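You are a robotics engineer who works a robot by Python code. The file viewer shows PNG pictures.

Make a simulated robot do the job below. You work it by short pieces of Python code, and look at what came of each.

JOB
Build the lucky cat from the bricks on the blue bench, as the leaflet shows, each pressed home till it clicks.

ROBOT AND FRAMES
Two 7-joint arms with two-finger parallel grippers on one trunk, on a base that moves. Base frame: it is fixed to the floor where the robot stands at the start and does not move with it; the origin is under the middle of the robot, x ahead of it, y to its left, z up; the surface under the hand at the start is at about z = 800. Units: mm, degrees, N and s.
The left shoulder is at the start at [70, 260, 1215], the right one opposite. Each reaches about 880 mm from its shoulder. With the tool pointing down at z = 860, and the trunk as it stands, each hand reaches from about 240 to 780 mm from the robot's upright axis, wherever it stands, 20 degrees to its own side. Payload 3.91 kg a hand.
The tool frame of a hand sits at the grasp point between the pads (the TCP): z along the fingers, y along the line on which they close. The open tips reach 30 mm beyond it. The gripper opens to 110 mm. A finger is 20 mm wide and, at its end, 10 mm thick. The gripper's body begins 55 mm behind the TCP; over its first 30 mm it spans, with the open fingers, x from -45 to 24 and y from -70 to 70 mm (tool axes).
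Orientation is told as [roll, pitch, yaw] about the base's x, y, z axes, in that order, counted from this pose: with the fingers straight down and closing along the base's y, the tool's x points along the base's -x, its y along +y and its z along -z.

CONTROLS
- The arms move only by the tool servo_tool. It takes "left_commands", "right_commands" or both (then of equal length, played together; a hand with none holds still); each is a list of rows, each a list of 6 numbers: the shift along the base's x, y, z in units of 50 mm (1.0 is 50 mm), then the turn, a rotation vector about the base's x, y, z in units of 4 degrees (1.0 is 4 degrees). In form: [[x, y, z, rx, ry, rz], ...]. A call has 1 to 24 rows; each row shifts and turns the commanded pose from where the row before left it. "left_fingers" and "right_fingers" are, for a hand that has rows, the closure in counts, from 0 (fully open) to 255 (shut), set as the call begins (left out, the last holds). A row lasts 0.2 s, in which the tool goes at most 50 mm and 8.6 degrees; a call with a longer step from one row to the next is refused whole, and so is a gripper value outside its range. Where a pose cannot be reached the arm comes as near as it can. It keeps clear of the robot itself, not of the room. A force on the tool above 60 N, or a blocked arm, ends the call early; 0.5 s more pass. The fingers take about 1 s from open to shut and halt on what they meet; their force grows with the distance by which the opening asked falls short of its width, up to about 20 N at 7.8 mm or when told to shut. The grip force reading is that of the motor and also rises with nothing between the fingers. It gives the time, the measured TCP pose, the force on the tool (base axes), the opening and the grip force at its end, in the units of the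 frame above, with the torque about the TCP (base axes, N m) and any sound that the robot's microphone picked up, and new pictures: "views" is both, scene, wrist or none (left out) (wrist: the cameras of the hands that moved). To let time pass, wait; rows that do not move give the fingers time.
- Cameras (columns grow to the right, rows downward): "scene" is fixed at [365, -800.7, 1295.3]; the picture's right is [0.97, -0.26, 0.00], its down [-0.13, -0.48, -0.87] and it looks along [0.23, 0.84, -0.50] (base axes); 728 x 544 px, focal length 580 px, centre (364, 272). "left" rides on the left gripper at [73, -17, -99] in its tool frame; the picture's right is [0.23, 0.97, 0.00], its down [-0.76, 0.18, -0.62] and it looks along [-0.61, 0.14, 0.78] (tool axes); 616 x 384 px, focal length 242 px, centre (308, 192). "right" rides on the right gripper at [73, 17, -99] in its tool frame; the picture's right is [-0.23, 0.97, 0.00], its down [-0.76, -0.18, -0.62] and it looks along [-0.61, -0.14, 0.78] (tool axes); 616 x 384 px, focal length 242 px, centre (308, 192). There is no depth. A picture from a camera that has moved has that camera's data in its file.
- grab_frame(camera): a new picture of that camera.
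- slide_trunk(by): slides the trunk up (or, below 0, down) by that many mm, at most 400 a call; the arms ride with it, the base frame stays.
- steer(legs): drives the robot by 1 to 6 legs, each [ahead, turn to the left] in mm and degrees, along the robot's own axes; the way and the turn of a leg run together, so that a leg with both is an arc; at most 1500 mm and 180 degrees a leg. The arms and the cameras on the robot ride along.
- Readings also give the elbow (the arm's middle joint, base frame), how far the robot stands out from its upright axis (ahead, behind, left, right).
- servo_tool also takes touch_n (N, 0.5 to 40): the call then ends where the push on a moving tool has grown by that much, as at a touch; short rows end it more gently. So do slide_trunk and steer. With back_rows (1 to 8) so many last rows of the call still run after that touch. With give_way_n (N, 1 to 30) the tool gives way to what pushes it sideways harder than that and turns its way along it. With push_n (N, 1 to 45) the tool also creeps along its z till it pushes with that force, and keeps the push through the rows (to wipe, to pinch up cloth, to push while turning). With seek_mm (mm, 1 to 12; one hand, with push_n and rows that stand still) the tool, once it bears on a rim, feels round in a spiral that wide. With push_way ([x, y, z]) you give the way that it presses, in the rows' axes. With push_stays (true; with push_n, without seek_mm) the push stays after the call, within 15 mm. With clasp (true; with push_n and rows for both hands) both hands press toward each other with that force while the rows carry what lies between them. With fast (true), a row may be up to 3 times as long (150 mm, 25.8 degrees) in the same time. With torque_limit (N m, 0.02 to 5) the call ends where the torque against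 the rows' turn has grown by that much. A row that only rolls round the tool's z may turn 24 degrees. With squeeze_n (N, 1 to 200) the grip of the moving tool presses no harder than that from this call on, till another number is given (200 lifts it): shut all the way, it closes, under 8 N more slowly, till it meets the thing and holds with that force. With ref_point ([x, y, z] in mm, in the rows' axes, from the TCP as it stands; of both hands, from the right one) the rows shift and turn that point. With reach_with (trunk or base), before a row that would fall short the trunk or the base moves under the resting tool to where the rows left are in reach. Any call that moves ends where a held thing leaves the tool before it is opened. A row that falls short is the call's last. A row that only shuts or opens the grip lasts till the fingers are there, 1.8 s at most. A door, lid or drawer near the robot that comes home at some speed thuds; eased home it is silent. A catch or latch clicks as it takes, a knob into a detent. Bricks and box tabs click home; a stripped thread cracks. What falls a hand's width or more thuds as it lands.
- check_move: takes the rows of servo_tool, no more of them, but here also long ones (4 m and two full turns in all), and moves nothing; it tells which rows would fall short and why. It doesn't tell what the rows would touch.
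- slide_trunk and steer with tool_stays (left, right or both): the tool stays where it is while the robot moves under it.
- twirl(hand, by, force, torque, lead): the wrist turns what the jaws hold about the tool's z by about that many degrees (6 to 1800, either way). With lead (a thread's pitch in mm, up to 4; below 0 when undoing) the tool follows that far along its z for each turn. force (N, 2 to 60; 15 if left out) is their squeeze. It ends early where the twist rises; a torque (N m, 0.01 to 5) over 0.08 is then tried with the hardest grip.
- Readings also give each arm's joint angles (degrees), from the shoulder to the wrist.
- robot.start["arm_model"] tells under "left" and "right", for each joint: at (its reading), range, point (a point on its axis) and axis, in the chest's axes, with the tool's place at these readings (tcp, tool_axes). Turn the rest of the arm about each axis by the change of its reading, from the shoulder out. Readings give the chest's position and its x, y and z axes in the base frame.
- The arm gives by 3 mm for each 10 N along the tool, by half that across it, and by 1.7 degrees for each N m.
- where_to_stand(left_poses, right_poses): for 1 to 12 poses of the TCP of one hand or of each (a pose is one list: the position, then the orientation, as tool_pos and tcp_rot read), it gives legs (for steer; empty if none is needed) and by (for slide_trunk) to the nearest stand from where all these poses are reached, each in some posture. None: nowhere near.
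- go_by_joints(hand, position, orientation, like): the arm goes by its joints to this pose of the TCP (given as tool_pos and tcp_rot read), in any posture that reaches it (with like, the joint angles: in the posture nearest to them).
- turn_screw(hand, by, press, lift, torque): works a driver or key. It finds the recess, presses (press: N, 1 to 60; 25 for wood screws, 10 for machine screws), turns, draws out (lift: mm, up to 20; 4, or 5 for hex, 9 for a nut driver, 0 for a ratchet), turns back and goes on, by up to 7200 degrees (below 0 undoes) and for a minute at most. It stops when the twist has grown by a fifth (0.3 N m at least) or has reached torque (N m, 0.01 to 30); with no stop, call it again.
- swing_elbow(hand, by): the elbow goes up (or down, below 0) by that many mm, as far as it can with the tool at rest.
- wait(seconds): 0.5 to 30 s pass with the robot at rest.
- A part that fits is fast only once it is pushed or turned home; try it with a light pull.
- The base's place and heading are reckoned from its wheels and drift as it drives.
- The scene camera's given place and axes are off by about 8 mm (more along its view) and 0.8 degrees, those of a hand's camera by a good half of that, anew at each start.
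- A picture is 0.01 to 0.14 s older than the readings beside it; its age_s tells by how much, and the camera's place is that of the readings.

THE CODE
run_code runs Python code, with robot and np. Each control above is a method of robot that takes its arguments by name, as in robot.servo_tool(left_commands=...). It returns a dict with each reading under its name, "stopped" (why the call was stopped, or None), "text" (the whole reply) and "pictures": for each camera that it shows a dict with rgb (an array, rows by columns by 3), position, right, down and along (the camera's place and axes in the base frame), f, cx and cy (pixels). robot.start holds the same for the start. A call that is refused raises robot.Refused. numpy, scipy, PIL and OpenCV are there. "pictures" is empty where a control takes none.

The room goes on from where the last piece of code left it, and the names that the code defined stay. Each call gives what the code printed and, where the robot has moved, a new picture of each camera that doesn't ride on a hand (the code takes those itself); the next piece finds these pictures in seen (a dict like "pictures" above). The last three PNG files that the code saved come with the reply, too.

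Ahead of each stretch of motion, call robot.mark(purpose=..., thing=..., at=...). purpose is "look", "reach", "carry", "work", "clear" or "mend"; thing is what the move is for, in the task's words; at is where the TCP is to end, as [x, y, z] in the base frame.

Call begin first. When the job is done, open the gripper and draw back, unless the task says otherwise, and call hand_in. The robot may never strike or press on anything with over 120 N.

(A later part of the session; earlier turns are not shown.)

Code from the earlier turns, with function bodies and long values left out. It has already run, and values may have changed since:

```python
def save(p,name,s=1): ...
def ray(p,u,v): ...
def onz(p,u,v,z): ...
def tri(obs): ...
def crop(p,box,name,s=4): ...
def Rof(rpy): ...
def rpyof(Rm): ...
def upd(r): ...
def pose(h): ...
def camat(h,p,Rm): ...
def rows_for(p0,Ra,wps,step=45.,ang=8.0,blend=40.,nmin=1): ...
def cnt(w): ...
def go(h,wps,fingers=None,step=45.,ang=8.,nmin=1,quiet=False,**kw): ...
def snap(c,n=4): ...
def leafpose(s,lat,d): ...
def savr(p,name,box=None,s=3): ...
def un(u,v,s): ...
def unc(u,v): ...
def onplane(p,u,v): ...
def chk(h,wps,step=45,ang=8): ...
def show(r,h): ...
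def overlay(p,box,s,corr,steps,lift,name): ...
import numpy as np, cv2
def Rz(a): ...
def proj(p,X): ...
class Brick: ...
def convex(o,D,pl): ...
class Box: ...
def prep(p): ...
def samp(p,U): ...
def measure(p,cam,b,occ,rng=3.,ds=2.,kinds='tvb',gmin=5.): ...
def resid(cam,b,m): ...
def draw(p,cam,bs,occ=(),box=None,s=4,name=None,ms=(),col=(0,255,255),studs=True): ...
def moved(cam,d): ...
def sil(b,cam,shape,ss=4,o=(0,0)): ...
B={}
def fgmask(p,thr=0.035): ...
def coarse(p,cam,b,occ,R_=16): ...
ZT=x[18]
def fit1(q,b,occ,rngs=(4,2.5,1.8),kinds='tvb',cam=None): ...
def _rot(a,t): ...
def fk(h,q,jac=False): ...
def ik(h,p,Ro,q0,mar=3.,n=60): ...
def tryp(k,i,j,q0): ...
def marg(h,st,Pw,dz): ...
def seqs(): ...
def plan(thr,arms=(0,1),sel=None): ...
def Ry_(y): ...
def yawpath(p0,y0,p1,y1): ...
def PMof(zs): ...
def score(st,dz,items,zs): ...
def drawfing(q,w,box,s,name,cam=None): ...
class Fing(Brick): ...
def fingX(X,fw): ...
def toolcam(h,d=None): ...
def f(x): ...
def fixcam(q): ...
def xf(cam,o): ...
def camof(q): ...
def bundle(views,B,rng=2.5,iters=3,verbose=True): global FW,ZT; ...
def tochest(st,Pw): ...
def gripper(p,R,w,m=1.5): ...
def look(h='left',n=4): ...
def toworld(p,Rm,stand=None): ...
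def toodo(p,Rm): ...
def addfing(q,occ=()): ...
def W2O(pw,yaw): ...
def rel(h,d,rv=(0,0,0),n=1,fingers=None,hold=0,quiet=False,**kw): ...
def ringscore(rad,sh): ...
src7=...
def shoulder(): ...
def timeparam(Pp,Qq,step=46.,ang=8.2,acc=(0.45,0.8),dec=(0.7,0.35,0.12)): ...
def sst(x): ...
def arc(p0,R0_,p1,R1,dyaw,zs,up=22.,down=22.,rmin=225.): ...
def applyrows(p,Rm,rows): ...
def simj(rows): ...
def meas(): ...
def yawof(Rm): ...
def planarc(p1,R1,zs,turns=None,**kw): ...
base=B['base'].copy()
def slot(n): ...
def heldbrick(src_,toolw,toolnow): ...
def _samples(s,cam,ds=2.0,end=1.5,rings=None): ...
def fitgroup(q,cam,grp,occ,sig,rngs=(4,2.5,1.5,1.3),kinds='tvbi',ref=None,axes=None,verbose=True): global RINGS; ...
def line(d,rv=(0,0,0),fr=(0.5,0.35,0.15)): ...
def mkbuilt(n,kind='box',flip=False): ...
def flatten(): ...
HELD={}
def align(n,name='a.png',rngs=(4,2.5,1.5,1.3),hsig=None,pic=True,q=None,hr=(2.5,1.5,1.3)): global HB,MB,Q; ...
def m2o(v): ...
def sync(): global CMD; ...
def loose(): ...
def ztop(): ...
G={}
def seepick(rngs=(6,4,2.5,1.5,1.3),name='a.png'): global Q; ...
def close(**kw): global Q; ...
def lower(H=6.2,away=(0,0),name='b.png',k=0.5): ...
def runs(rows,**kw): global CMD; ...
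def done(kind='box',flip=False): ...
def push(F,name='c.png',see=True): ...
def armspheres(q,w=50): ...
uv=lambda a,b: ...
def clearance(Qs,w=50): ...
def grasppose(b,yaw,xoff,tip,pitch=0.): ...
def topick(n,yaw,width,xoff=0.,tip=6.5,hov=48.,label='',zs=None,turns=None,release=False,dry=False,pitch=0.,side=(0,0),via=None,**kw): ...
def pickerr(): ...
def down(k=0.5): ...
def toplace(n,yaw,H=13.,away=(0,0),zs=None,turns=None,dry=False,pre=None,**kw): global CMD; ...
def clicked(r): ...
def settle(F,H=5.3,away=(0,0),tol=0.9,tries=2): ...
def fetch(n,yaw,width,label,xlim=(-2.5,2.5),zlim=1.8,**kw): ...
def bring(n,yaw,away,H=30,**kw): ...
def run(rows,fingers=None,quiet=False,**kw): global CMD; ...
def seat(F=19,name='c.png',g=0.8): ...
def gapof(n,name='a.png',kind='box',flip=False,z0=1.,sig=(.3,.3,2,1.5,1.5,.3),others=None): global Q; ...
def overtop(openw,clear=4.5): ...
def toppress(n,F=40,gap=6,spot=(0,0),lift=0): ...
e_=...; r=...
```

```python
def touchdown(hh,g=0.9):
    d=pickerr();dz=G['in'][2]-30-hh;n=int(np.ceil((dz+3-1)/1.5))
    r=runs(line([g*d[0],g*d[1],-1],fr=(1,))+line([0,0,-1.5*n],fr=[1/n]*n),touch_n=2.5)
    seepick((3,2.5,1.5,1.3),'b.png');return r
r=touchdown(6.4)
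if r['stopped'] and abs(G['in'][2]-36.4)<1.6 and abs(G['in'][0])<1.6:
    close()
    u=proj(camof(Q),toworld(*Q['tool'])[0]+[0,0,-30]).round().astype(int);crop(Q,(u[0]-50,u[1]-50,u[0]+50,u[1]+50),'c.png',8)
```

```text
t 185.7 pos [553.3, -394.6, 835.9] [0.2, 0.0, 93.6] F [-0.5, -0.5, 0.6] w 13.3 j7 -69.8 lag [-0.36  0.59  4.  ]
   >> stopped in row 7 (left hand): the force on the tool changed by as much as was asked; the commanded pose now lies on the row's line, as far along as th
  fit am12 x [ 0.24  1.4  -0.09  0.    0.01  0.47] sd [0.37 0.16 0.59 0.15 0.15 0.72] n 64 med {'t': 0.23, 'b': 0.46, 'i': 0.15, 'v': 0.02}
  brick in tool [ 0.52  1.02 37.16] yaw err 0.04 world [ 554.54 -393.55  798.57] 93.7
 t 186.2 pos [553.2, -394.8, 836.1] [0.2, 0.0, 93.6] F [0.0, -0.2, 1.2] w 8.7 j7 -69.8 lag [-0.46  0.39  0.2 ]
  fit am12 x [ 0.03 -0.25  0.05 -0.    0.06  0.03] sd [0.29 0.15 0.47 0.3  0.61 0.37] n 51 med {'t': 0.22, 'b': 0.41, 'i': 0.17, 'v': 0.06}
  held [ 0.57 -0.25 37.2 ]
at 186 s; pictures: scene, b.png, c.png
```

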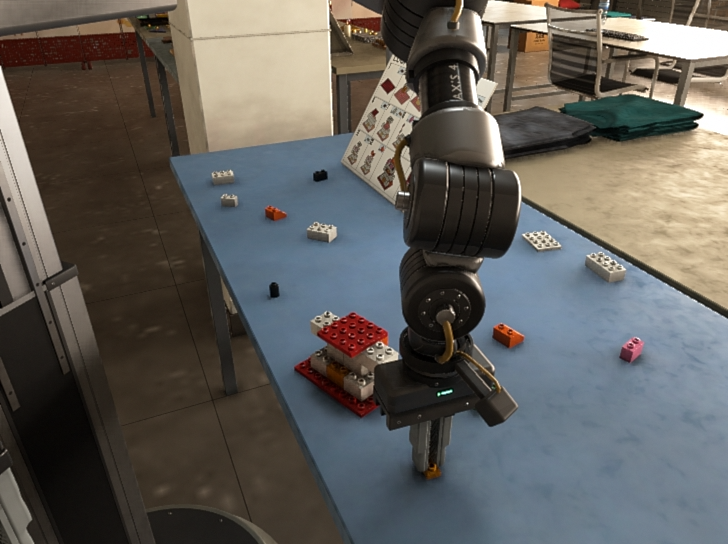

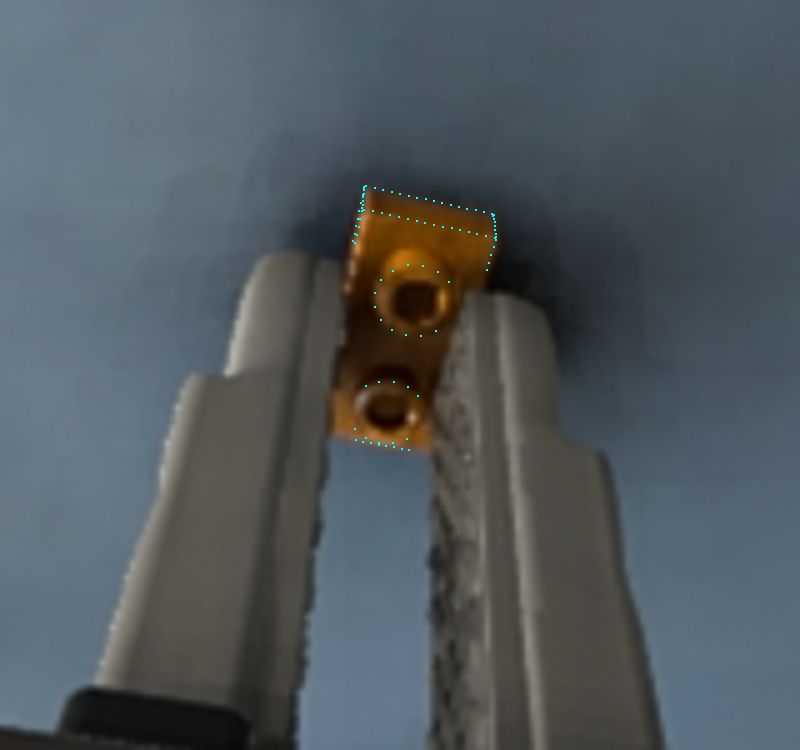

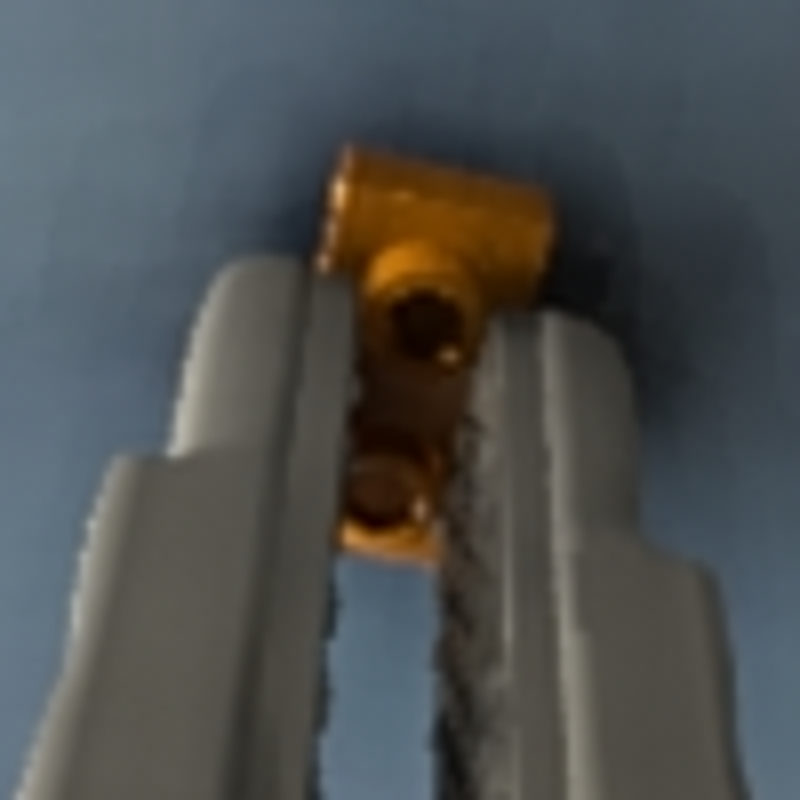

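```python
def heldz(z):
    h=HELD['b'];c=toolcam('left')['position'];mid_=h.c-[0,0,h.h];t=(z-h.h-c[2])/(mid_[2]-c[2]);m2=c+(mid_-c)*t;h.c=np.array([m2[0],0.,z]);print('held',h.c)
heldz(36.7)
if toplace('am12',base.yaw+180,H=12): lower(H=6.0)
```

```text
held [ 0.86  0.   36.7 ]
plan: rows 8 fast False dyaw 25 ikerr 0.2 end J [  68.   18. -114.  113.  -69.  -32.  -17.] | every row is in reach
  leaflet clearance (375.9, 7, 5) j7 max 67.0
 t 188.3 pos [492.1, -235.1, 918.7] [-0.1, -0.1, 119.0] F [0.3, 0.6, 0.8] w 8.7 j7 -16.8 lag [-1.51  1.47  0.95]
  fit base x [-2.04  0.16 -0.21 -0.08 -0.08 -0.08] sd [0.07 0.05 0.15 0.06 0.06 0.06] n 984 med {'t': 0.37, 'b': 0.22, 'i': 0.19, 'v': 0.12}
  fit am12 x [-0.35 -0.25  0.05 -0.01  0.27  0.  ] sd [0.32 0.16 0.62 0.3  0.82 0.38] n 46 med {'t': 0.18, 'b': 0.1, 'i': 0.45, 'v': 0.15}
  ERR [-0.06  0.04 12.06] rot [ 0.34 -0.   -0.07] in tool [ 0.57 -0.25 36.74] | model [ 515.54 -222.25  798.41] -60.96
 t 189.1 pos [492.9, -234.9, 912.0] [-0.1, 0.0, 119.0] F [-0.3, 0.3, 0.2] w 8.7 j7 -17.9 lag [-0.11  0.89  0.17]
  fit base x [ 0.81 -0.61 -0.47 -0.06 -0.11 -0.04] sd [0.07 0.05 0.15 0.06 0.07 0.05] n 976 med {'t': 0.38, 'b': 0.3, 'i': 0.2, 'v': 0.22}
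  fit am12 x [-0.33 -0.27  0.08 -0.01  0.3   0.01] sd [0.33 0.16 0.61 0.3  0.79 0.37] n 49 med {'t': 0.29, 'b': 0.11, 'i': 0.3, 'v': 0.16}
  ERR [-0.24  1.07  6.75] rot [ 0.25 -0.16  0.  ] in tool [ 0.59 -0.27 36.78] | model [ 515.4  -223.43  798.16] -61.0
at 189 s; pictures: scene, a.png, b.png
```

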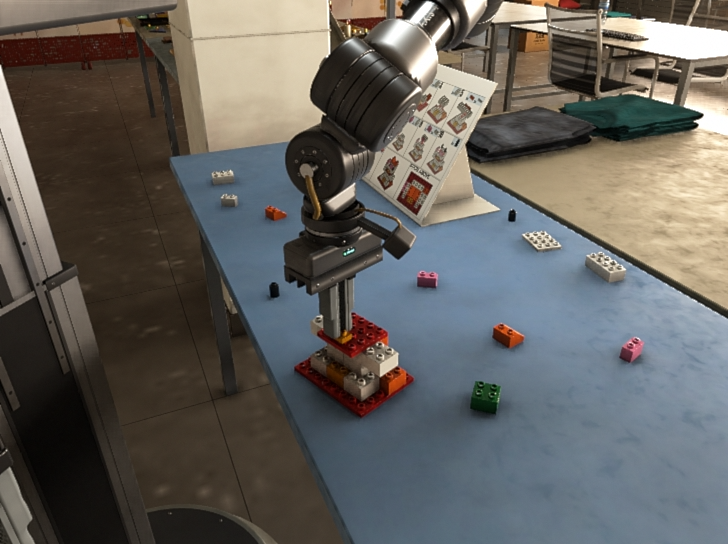

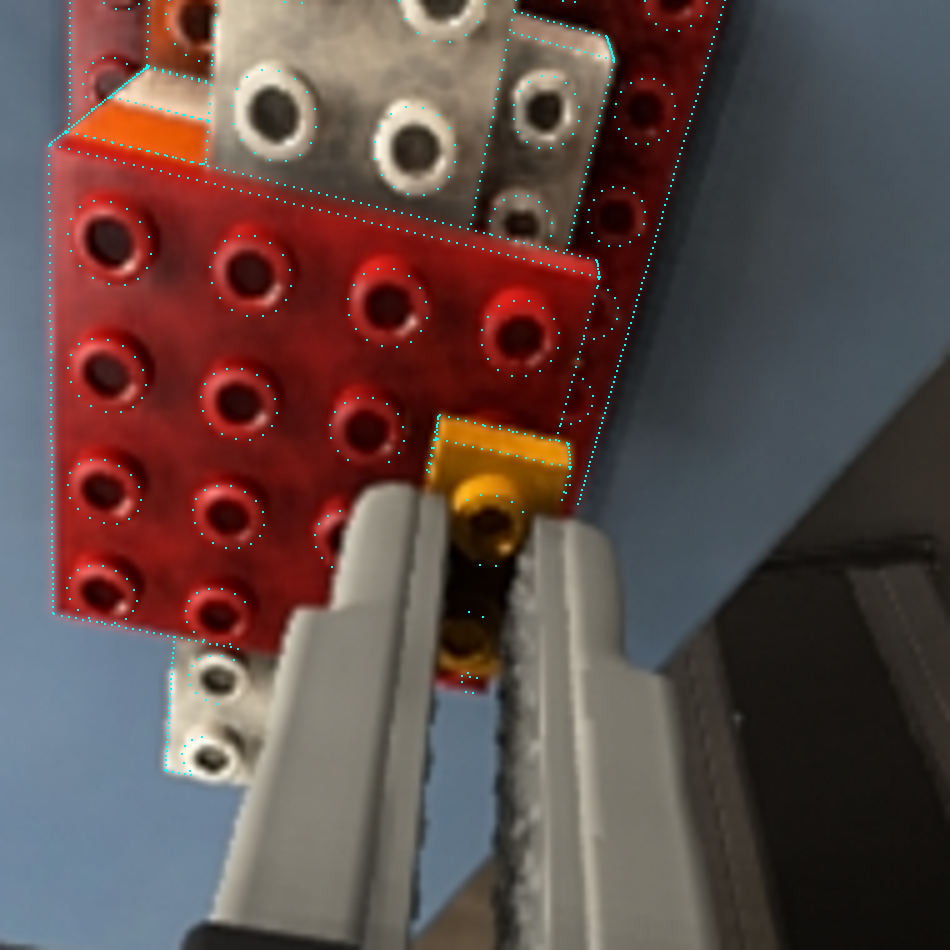

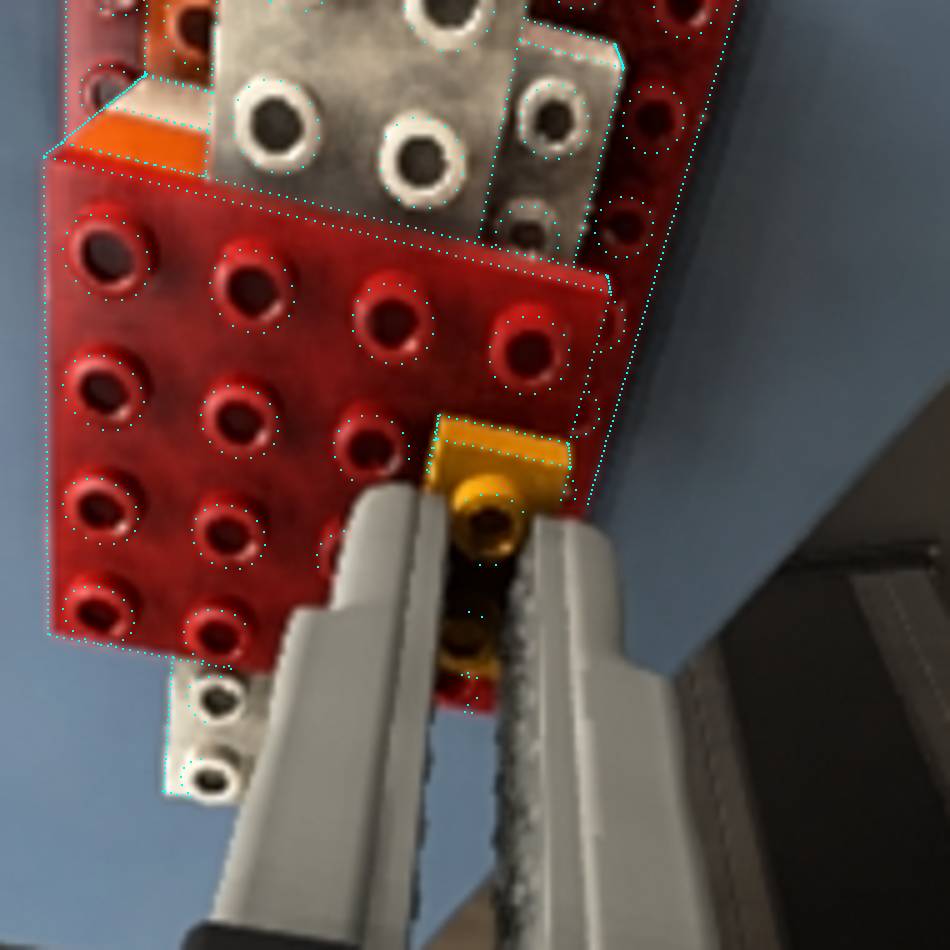

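```python
r=seat(10,g=0.85)
```

```text
t 190.5 pos [493.5, -236.5, 910.0] [0.0, -0.1, 119.0] F [0.7, 0.8, 0.1] w 8.7 j7 -18.4 lag [ 1.21 -0.23 11.89]
   >> stopped in row 5 (left hand): the force on the tool changed by as much as was asked; the commanded pose now lies on the row's line, as far along as th
  fit base x [ 0.08  1.45 -0.88 -0.12 -0.15  0.02] sd [0.07 0.05 0.14 0.06 0.06 0.05] n 980 med {'t': 0.39, 'b': 0.32, 'i': 0.18, 'v': 0.11}
  fit am12 x [-0.39 -0.26  0.11 -0.    0.71 -0.01] sd [0.46 0.18 0.92 0.39 1.05 0.38] n 50 med {'t': 0.31, 'b': 0.1, 'i': 0.41, 'v': 0.17}
  ERR [0.38 0.1  4.71] rot [ 0.3  -0.49  0.03] in tool [ 0.62 -0.26 36.8 ] | model [ 516.66 -223.02  797.73] -60.98
at 191 s; pictures: scene, c.png
```

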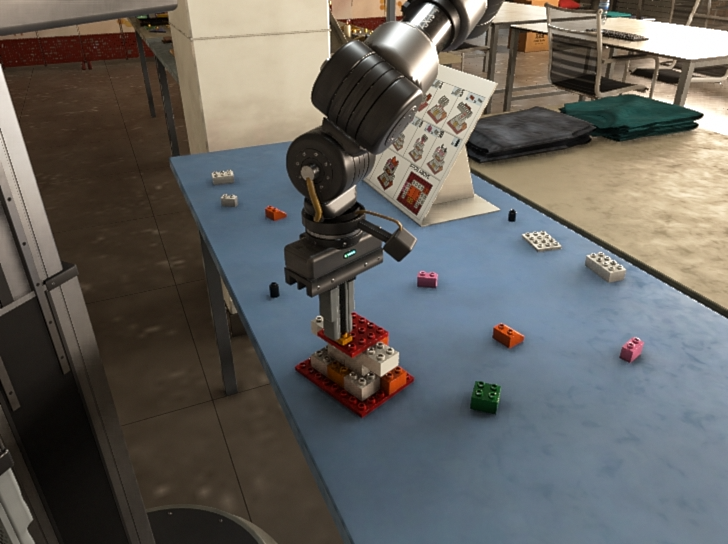

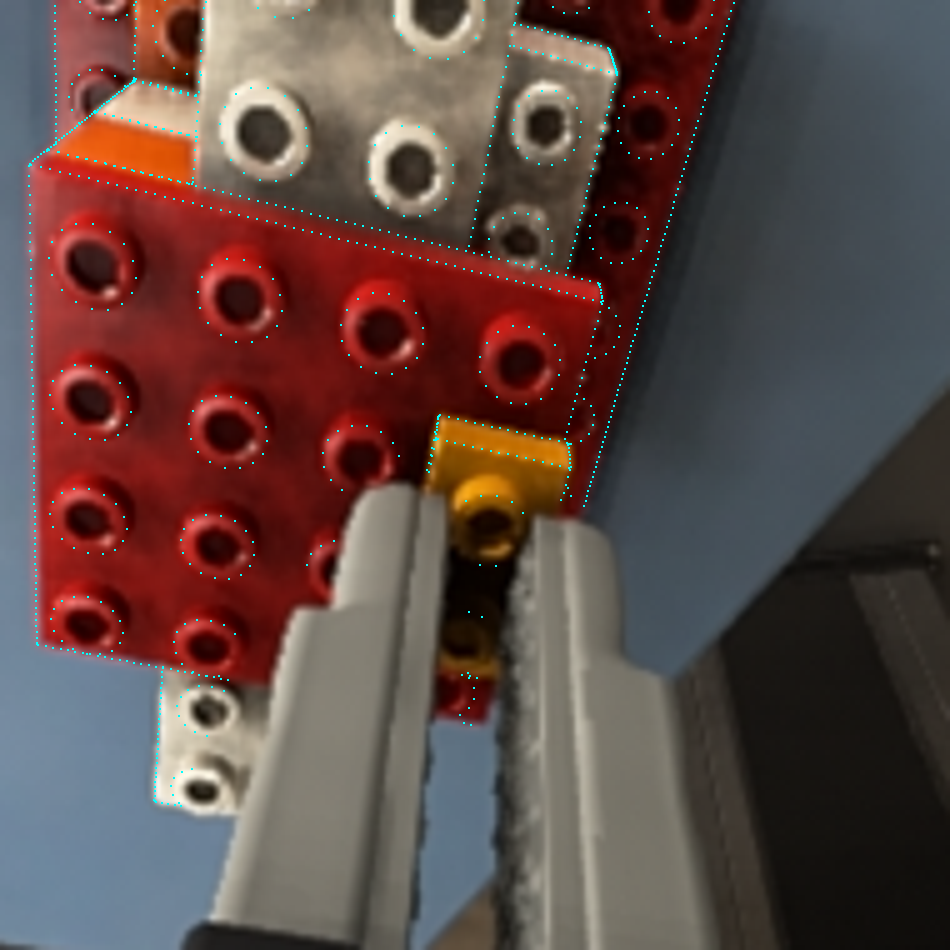

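```python
r=seat(10,g=0.6)
```

```text
t 192.4 pos [493.4, -236.3, 906.9] [0.0, -0.1, 119.0] F [-0.5, 0.4, 0.4] w 8.7 j7 -19.1 lag [ 1.27 -0.2   8.9 ]
   >> heard: click
   >> stopped in row 7 (left hand): the force on the tool changed by as much as was asked; the commanded pose now lies on the row's line, as far along as th
  fit base x [ 0.43 -0.15 -0.09 -0.12 -0.11 -0.07] sd [0.06 0.05 0.13 0.06 0.06 0.05] n 965 med {'t': 0.38, 'b': 0.3, 'i': 0.19, 'v': 0.13}
  fit am12 x [-0.15 -0.28  0.19 -0.01 -0.23 -0.01] sd [0.49 0.17 0.9  0.39 1.   0.37] n 48 med {'t': 0.21, 'b': 0.37, 'i': 0.13, 'v': 0.04}
  ERR [0.48 0.1  1.03] rot [0.34 0.5  0.11] in tool [ 0.67 -0.28 36.89] | model [ 516.69 -223.69  798.51] -61.05
at 192 s; pictures: scene, c.png
```

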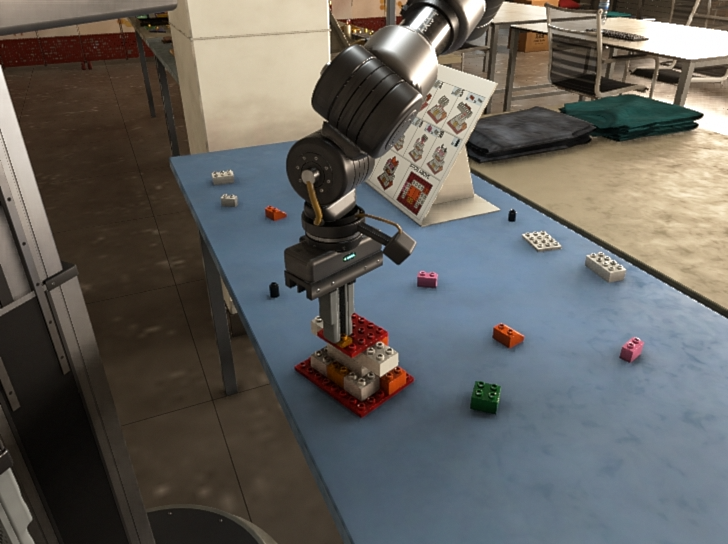

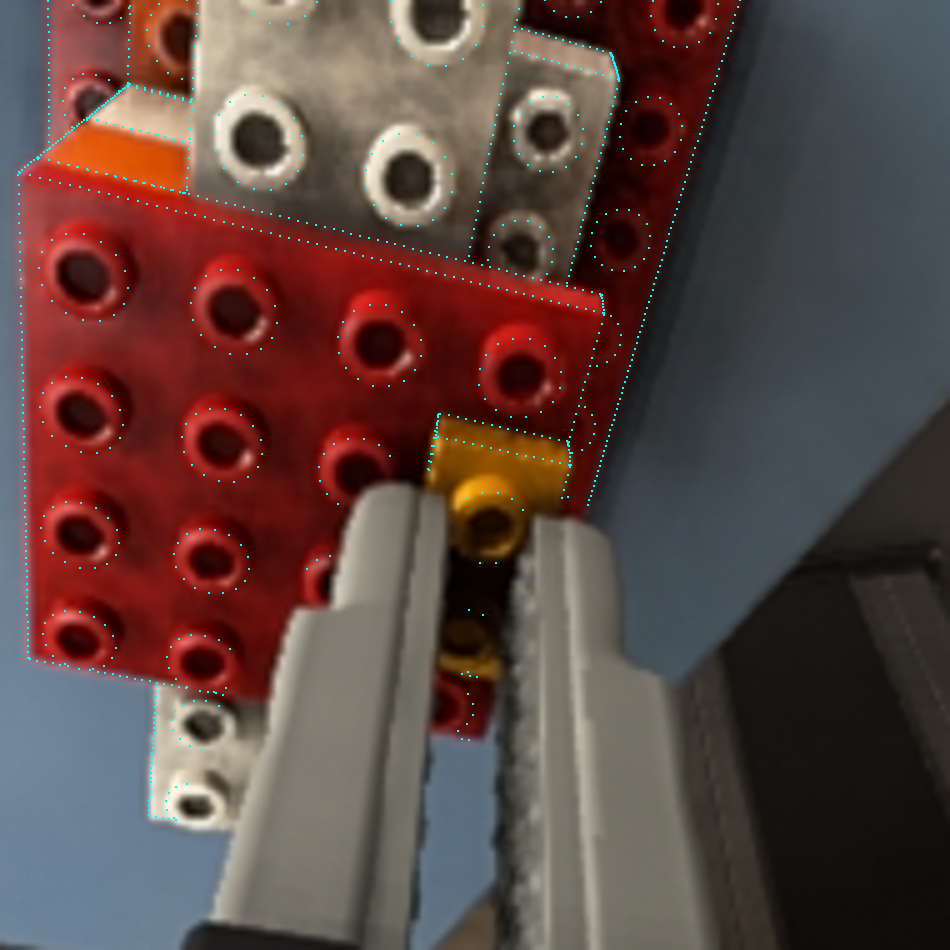

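```python
done()
if fetch('w23y',B['w23y'].yaw,48,'white 2x3 brick',tip=7.5,release=17,up=14):
    if toplace('w23c',base.yaw-90,H=16,away=(0,2)): lower(H=8.2,away=(0,0.7))
```

```text
plan: rows 15 fast False dyaw 21 ikerr 0.5 end J [  49.   84. -133.  116.   -7.  -30.  -82.] | every row is in reach
  leaflet clearance (150.6, 17, 35) J at grasp [  43.   75. -135.  107.    0.  -28.  -80.] j7 max 83.0
 t 196.5 pos [560.3, 188.3, 883.3] [0.5, 0.0, 140.0] F [0.4, -1.0, 0.3] w 48.0 j7 -83.0 lag [-1.23  1.03 -0.82]
  fit w23y x [ 1.45 -1.68 -0.3  -0.01 -0.02  0.01] sd [0.2  0.08 0.37 0.15 0.14 0.2 ] n 219 med {'t': 0.08, 'b': 0.33, 'i': 0.15, 'v': 0.19}
  brick in tool [-0.47 -1.19 84.4 ] yaw err 0.0 world [561.71 191.37 798.36] 140.0
 t 197.7 pos [560.6, 187.4, 836.7] [0.5, 0.0, 140.1] F [0.3, -0.7, 0.4] w 48.0 j7 -82.1 lag [-0.79 -1.61 -0.39]
  fit w23y x [ 1.51  0.13 -0.89  0.   -0.01 -0.05] sd [0.17 0.07 0.24 0.14 0.14 0.15] n 220 med {'t': 0.12, 'b': 0.15, 'i': 0.18, 'v': 0.17}
  brick in tool [-0.73  0.67 37.14] yaw err 0.07 world [560.5  190.02 797.76] 140.0
  left over [-0.73  0.67 -0.36]
 t 198.6 pos [560.4, 187.4, 836.5] [0.0, -0.2, 140.0] F [0.3, 0.1, 0.8] w 30.4 j7 -81.8 lag [-0.87 -1.36 -0.53]
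  fit w23y x [-0.08 -0.02  0.1   0.03  0.1  -0.16] sd [0.17 0.08 0.25 0.26 0.31 0.21] n 165 med {'t': 0.23, 'b': 0.08, 'i': 0.26, 'v': 0.06}
  held [-0.79 -0.02 37.24]
plan: rows 15 fast False dyaw 69 ikerr 0.3 end J [  61.   27. -104.  116.  -77.  -35.   67.] | every row is in reach
  leaflet clearance (160.2, 0, 35) j7 max 83.0
 t 202.1 pos [516.9, -207.4, 922.8] [0.0, -0.1, -151.3] F [0.3, -0.6, -0.6] w 30.4 j7 68.5 lag [-0.15 -1.17  0.5 ]
  fit base x [ 0.37 -1.2  -0.22  0.3  -0.1   0.06] sd [0.07 0.07 0.15 0.07 0.09 0.07] n 1102 med {'t': 0.22, 'b': 0.4, 'i': 0.48, 'v': 0.36}
  fit w23y x [0.01 0.1  0.02 0.   0.06 0.04] sd [0.19 0.08 0.29 0.26 0.33 0.19] n 166 med {'t': 0.48, 'b': 0.06, 'i': 0.14, 'v': 0.12}
  ERR [ 1.78  3.87 16.62] rot [-0.15  0.25 -0.18] in tool [-0.77  0.08 37.27] | model [ 516.21 -224.53  798.41] -60.99
 t 203.3 pos [514.7, -207.4, 913.9] [0.0, -0.1, -151.3] F [-0.5, 0.0, -0.4] w 30.4 j7 67.5 lag [ 0.55 -0.34 -0.05]
  fit base x [ 0.22  0.07 -0.53  0.23 -0.15  0.12] sd [0.08 0.07 0.14 0.07 0.09 0.06] n 1083 med {'t': 0.21, 'b': 0.41, 'i': 0.53, 'v': 0.39}
  fit w23y x [ 0.07  0.09 -0.1  -0.01  0.06  0.03] sd [0.19 0.08 0.29 0.26 0.33 0.2 ] n 166 med {'t': 0.41, 'b': 0.05, 'i': 0.17, 'v': 0.12}
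  ERR [-0.11  1.05  7.97] rot [-0.13  0.22 -0.2 ] in tool [-0.71  0.07 37.14] | model [ 516.76 -224.72  798.13] -60.88
at 203 s; pictures: scene, a.png, b.png
```

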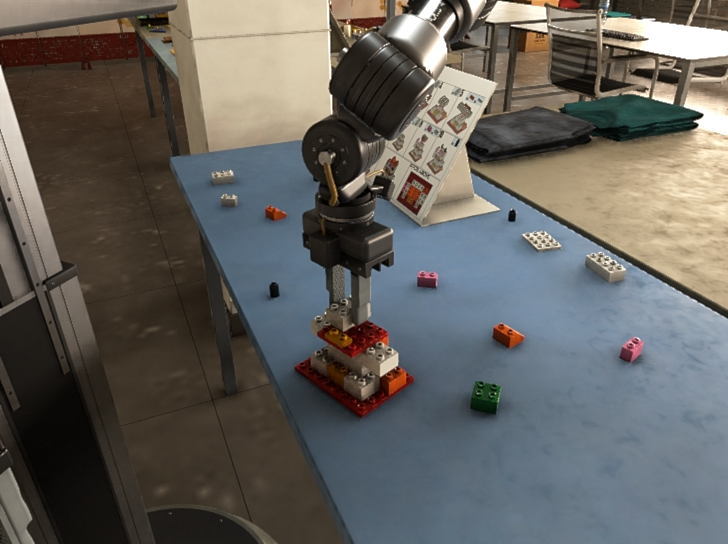

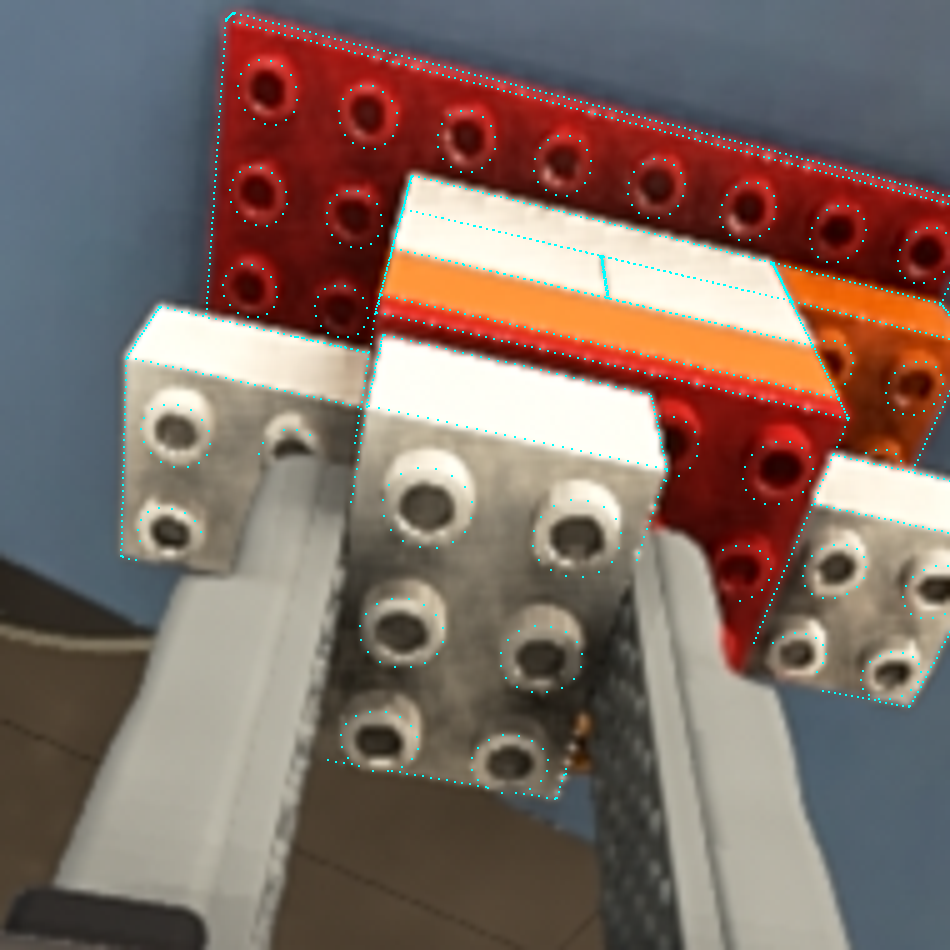

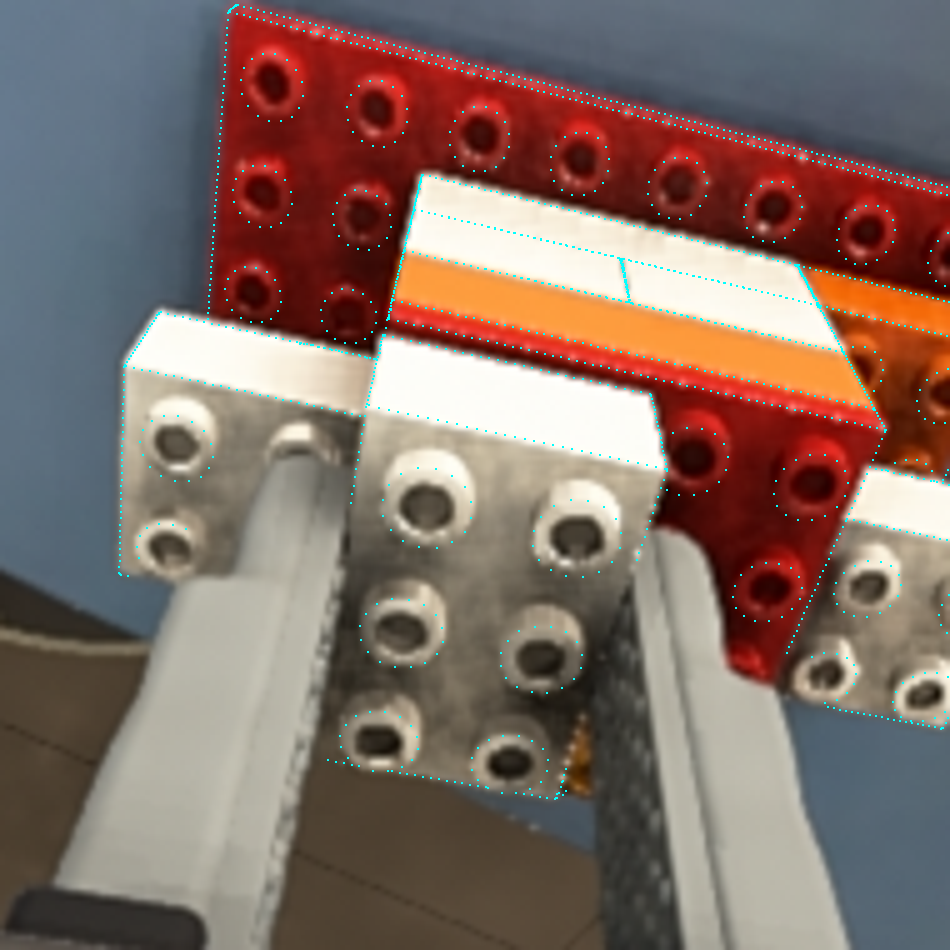

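```python
r=seat(20,g=0.65)
```

```text
t 205.8 pos [513.3, -208.4, 906.1] [0.2, 0.1, -150.8] F [0.1, -0.1, -0.3] w 30.4 j7 66.7 lag [-0.37 -0.9  11.63]
   >> heard: click
   >> stopped in row 10 (left hand): the force on the tool changed by as much as was asked; the commanded pose now lies on the row's line, as far along as t
  fit base x [-0.61 -0.77  0.22  0.21 -0.14  0.34] sd [0.07 0.07 0.13 0.07 0.08 0.06] n 1067 med {'t': 0.24, 'b': 0.44, 'i': 0.51, 'v': 0.33}
  fit w23y x [ 0.11  0.1  -0.76  0.04 -0.21  0.03] sd [0.2  0.09 0.31 0.32 0.33 0.2 ] n 167 med {'t': 0.45, 'b': 0.08, 'i': 0.16, 'v': 0.12}
  ERR [0.11 0.51 0.27] rot [-0.17  0.09 -0.11] in tool [-0.73  0.07 36.48] | model [ 516.2  -224.58  798.88] -60.54
at 206 s; pictures: scene, c.png
```

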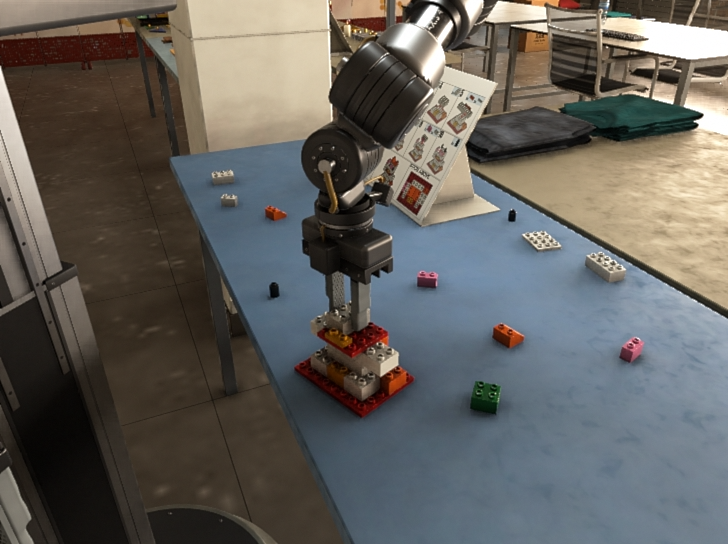

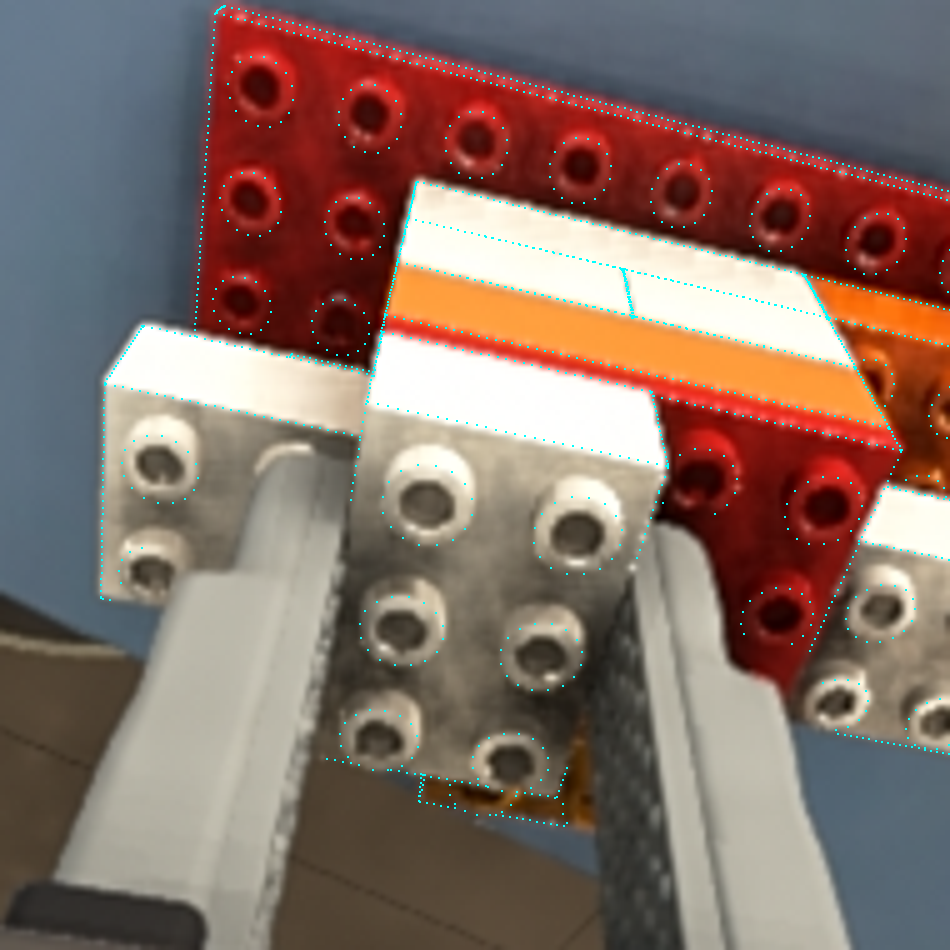

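```python
from scipy.ndimage import gaussian_filter1d
a_src=src7[src7.index('def arc'):src7.index('def applyrows')].replace(
"rr=r0+(r1-r0)*u;rr=rr+np.maximum(0,lim-rr);th=t0+(t1-t0)*u;",
"th=t0+(t1-t0)*u;rl=r0*r1*np.sin(t1-t0)/(r0*np.sin(th-t0)+r1*np.sin(t1-th)) if abs(t1-t0)<3.05 else 0*u;rr=np.maximum(rl,lim);rr[0]=r0;rr[-1]=r1;rs=gaussian_filter1d(np.pad(rr,30,mode='reflect',reflect_type='odd'),5)[30:-30];rr=rs;")
exec(a_src)
done()
b=B['w23x'];print(b.c,b.yaw)
for yaw in(b.yaw+270,b.yaw+90):
    print(yaw);topick('w23x',yaw,64,tip=12.4,dry=True,up=24)
```

```text
[398.68 544.28 798.65] -175.4243731393564
94.57562686064361
plan: rows 23 fast False dyaw -115 ikerr 0.4 end J [ -28.   61. -142.   48.   68.  -14. -107.] | every row is in reach
  leaflet clearance (194.0, 8, 35) J at grasp [ -31.   54. -138.   33.   62.  -12.  -98.] j7 max 123.0
-85.42437313935639
plan: rows 23 fast False dyaw 65 ikerr 0.5 end J [ -29.   61. -139.   49.   67.  -13.   72.] | every row is in reach
  leaflet clearance (199.1, 9, 37) J at grasp [ -32.   54. -135.   34.   61.  -10.   81.] j7 max 81.0
at 206 s; pictures: scene
```

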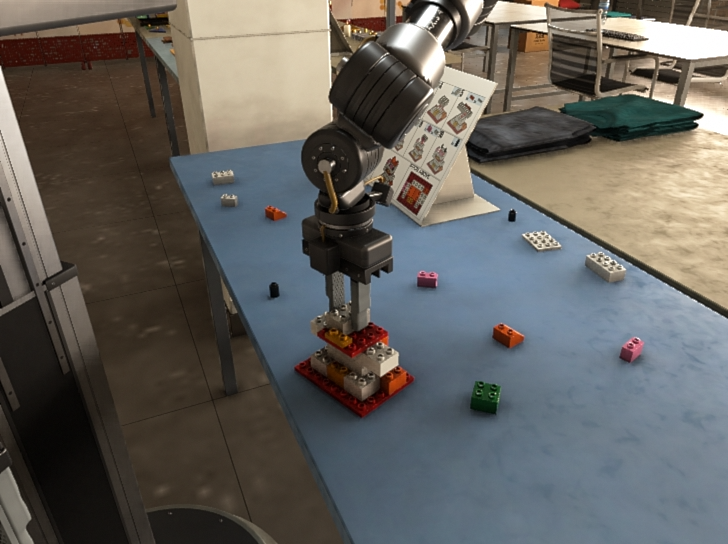

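```python
if fetch('w23x',B['w23x'].yaw+90,64,'white 2x3 brick',tip=12.6,release=40,up=24,zlim=1.0):
    if toplace('w23d',base.yaw+180,H=30,away=(2.5,1)): lower(H=8.2,away=(1.4,0.7))
```

```text
plan: rows 23 fast False dyaw 65 ikerr 0.5 end J [ -29.   61. -139.   49.   67.  -13.   72.] | every row is in reach
  leaflet clearance (199.1, 9, 37) J at grasp [ -32.   54. -135.   34.   61.  -10.   81.] j7 max 81.0
 t 211.6 pos [398.6, 543.6, 890.0] [0.2, -0.2, -85.6] F [-0.9, -0.7, 0.4] w 63.3 j7 63.4 lag [-0.3   0.69  0.79]
  fit w23x x [ 0.93 -3.41 -0.56  0.   -0.02 -2.63] sd [0.08 0.17 0.36 0.14 0.15 0.23] n 225 med {'t': 0.11, 'b': 0.15, 'i': 0.18, 'v': 0.11}
  brick in tool [ 2.05 -0.9  91.07] yaw err 2.5 world [397.48 547.6  798.09] -178.1
 t 212.7 pos [398.0, 545.6, 840.8] [0.2, -0.1, -88.2] F [-0.2, 0.8, -0.2] w 63.3 j7 68.4 lag [-0.02  0.25 -0.05]
  fit w23x x [ 0.6   0.65 -0.5  -0.02 -0.01 -2.38] sd [0.1  0.25 0.34 0.15 0.15 0.43] n 133 med {'t': 0.21, 'b': 0.55, 'i': 0.37, 'v': 0.88}
  brick in tool [-4.31 -0.46 42.1 ] yaw err -0.27 world [398.13 543.58 798.15] -177.8
  left over [-4.31 -0.46 -0.5 ]
 t 213.6 pos [398.1, 541.5, 840.0] [0.2, 0.0, -88.2] F [0.9, 0.4, 1.0] w 63.3 j7 66.7 lag [ 0.41  0.43 -1.35]
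  fit w23x x [ 0.93 -0.08 -0.48 -0.01 -0.01 -2.52] sd [0.1  0.25 0.36 0.15 0.15 0.41] n 127 med {'t': 0.25, 'b': 0.66, 'i': 0.37, 'v': 0.93}
  brick in tool [ 0.75 -0.67 41.37] yaw err -0.23 world [397.75 544.28 798.17] -177.9
  left over [ 0.75 -0.67 -1.23]
at 214 s; pictures: scene, a.png, b.png
```

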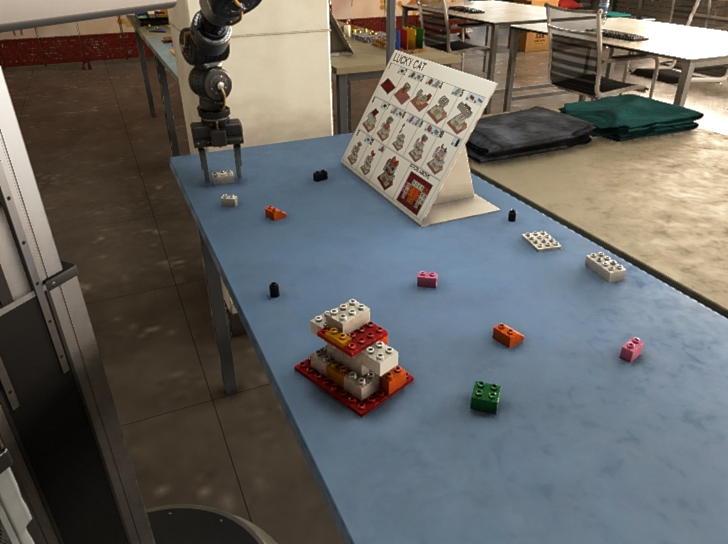

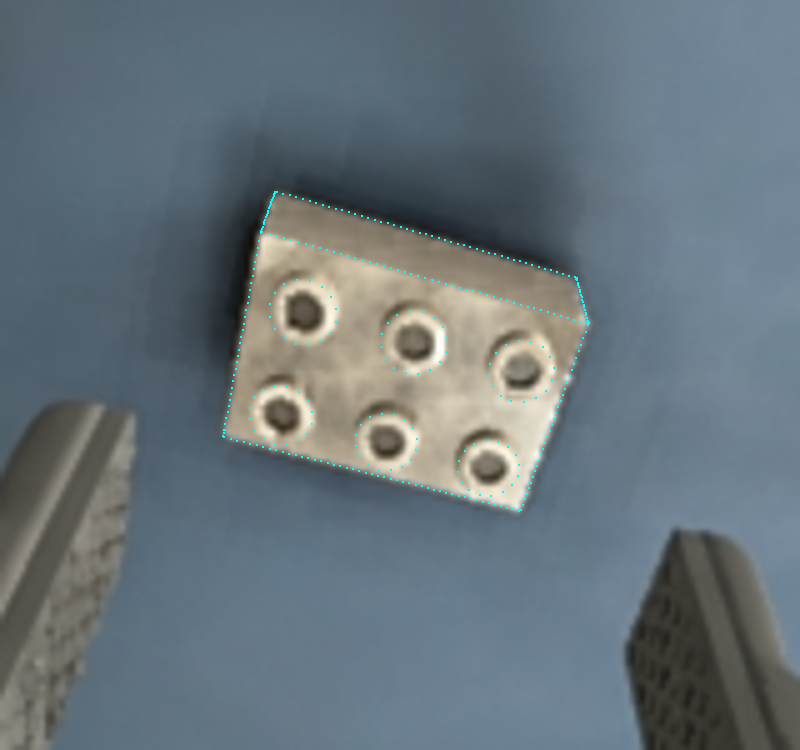

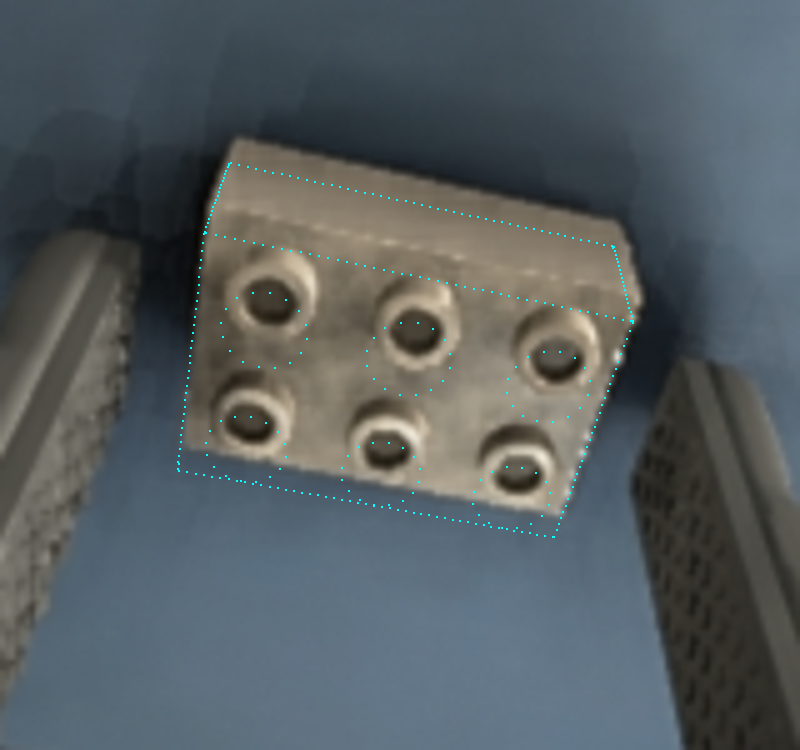

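```python
_seepick0=seepick
def seepick(rngs=(6,4,2.5,1.5,1.3),name='a.png'):
    q=_seepick0(rngs,name);b=B[G['n']];c=G['c'];b.c=np.array([c.c[0],c.c[1],ZT]);b.R=Rz(c.yaw);return q
B['w23x'].c=np.array([397.5,547.6,ZT]);B['w23x'].R=Rz(-178.1)
seepick((4,3,2.5,1.5,1.3),'a.png');le=G['in']-G['want'];print(le)
run(line(pickerr(),fr=(.7,.3)));seepick((3,2.5,1.5,1.3),'b.png');le=G['in']-G['want'];print(le)
if abs(le[0])<2.5 and abs(le[1])<4 and -0.8<le[2]<1.8:
    close()
    if toplace('w23d',base.yaw+180,H=30,away=(2.5,1)): lower(H=8.2,away=(1.4,0.7))
```

```text
fit w23x x [-0.24  0.16 -1.05  0.02 -0.   -0.04] sd [0.07 0.16 0.24 0.14 0.14 0.22] n 223 med {'t': 0.2, 'b': 0.24, 'i': 0.1, 'v': 0.2}
  brick in tool [ 3.91 -0.57 41.94] yaw err -0.04 world [397.74 547.44 797.6 ] -178.1
[ 3.91 -0.57 -0.66]
 t 214.4 pos [398.2, 544.4, 842.3] [0.2, 0.0, -88.2] F [0.2, -0.1, -0.5] w 63.3 j7 67.6 lag [ 1.15 -0.62  0.5 ]
  fit w23x x [-0.32  0.32 -0.48  0.03  0.01  0.24] sd [0.07 0.16 0.23 0.14 0.14 0.22] n 224 med {'t': 0.2, 'b': 0.21, 'i': 0.12, 'v': 0.06}
  brick in tool [ 0.54 -0.35 43.03] yaw err -0.12 world [398.08 547.13 798.17] -177.9
[ 0.54 -0.35  0.43]
 t 215.5 pos [398.1, 544.6, 842.2] [0.1, 0.0, -88.2] F [0.9, -0.4, -0.6] w 46.7 j7 67.7 lag [ 0.88 -0.33  0.32]
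  fit w23x x [-0.39  0.14  0.08  0.   -0.1   0.01] sd [0.16 0.07 0.25 0.25 0.33 0.23] n 187 med {'t': 0.24, 'b': 0.13, 'i': 0.12, 'v': 0.08}
  held [ 0.12  0.14 43.11]
plan: rows 24 fast False dyaw -153 ikerr 0.3 end J [ 63.  25. -99. 112. -80. -31. -23.] | every row is in reach
  leaflet clearance (191.8, 13, 35) j7 max 65.0
 t 220.7 pos [531.9, -239.4, 943.0] [0.4, 0.2, 119.5] F [0.5, -1.1, 0.0] w 46.7 j7 -20.8 lag [ 0.12 -1.54  0.84]
  fit base x [-1.12  1.39 -0.18  0.03 -0.24 -0.18] sd [0.08 0.06 0.17 0.08 0.07 0.07] n 981 med {'t': 0.32, 'b': 0.24, 'i': 0.29, 'v': 0.24}
  fit w23x x [-0.12 -0.2   0.25 -0.03  0.85 -0.06] sd [0.17 0.07 0.28 0.25 0.33 0.22] n 186 med {'t': 0.16, 'b': 0.07, 'i': 0.14, 'v': 0.17}
  ERR [ 5.64 -0.01 30.72] rot [-0.2  -0.83  0.28] in tool [ 0.26 -0.06 43.36] | model [ 517.06 -223.1   798.41] -60.72
 t 222.1 pos [530.4, -234.3, 920.2] [0.4, 0.2, 118.8] F [0.0, -0.1, -0.5] w 46.7 j7 -25.0 lag [-0.45  0.23  0.44]
  fit base x [-1.2  -0.4  -0.24  0.05 -0.22 -0.  ] sd [0.07 0.05 0.13 0.07 0.07 0.07] n 1000 med {'t': 0.31, 'b': 0.23, 'i': 0.29, 'v': 0.22}
  fit w23x x [-0.08 -0.22  0.16 -0.06  0.81 -0.02] sd [0.17 0.07 0.28 0.25 0.32 0.22] n 187 med {'t': 0.16, 'b': 0.05, 'i': 0.2, 'v': 0.14}
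  ERR [1.43 1.1  7.18] rot [-0.32 -0.76 -0.27] in tool [ 0.29 -0.07 43.27] | model [ 516.3  -222.45  798.35] -60.72
at 222 s; pictures: scene, a.png, b.png
```

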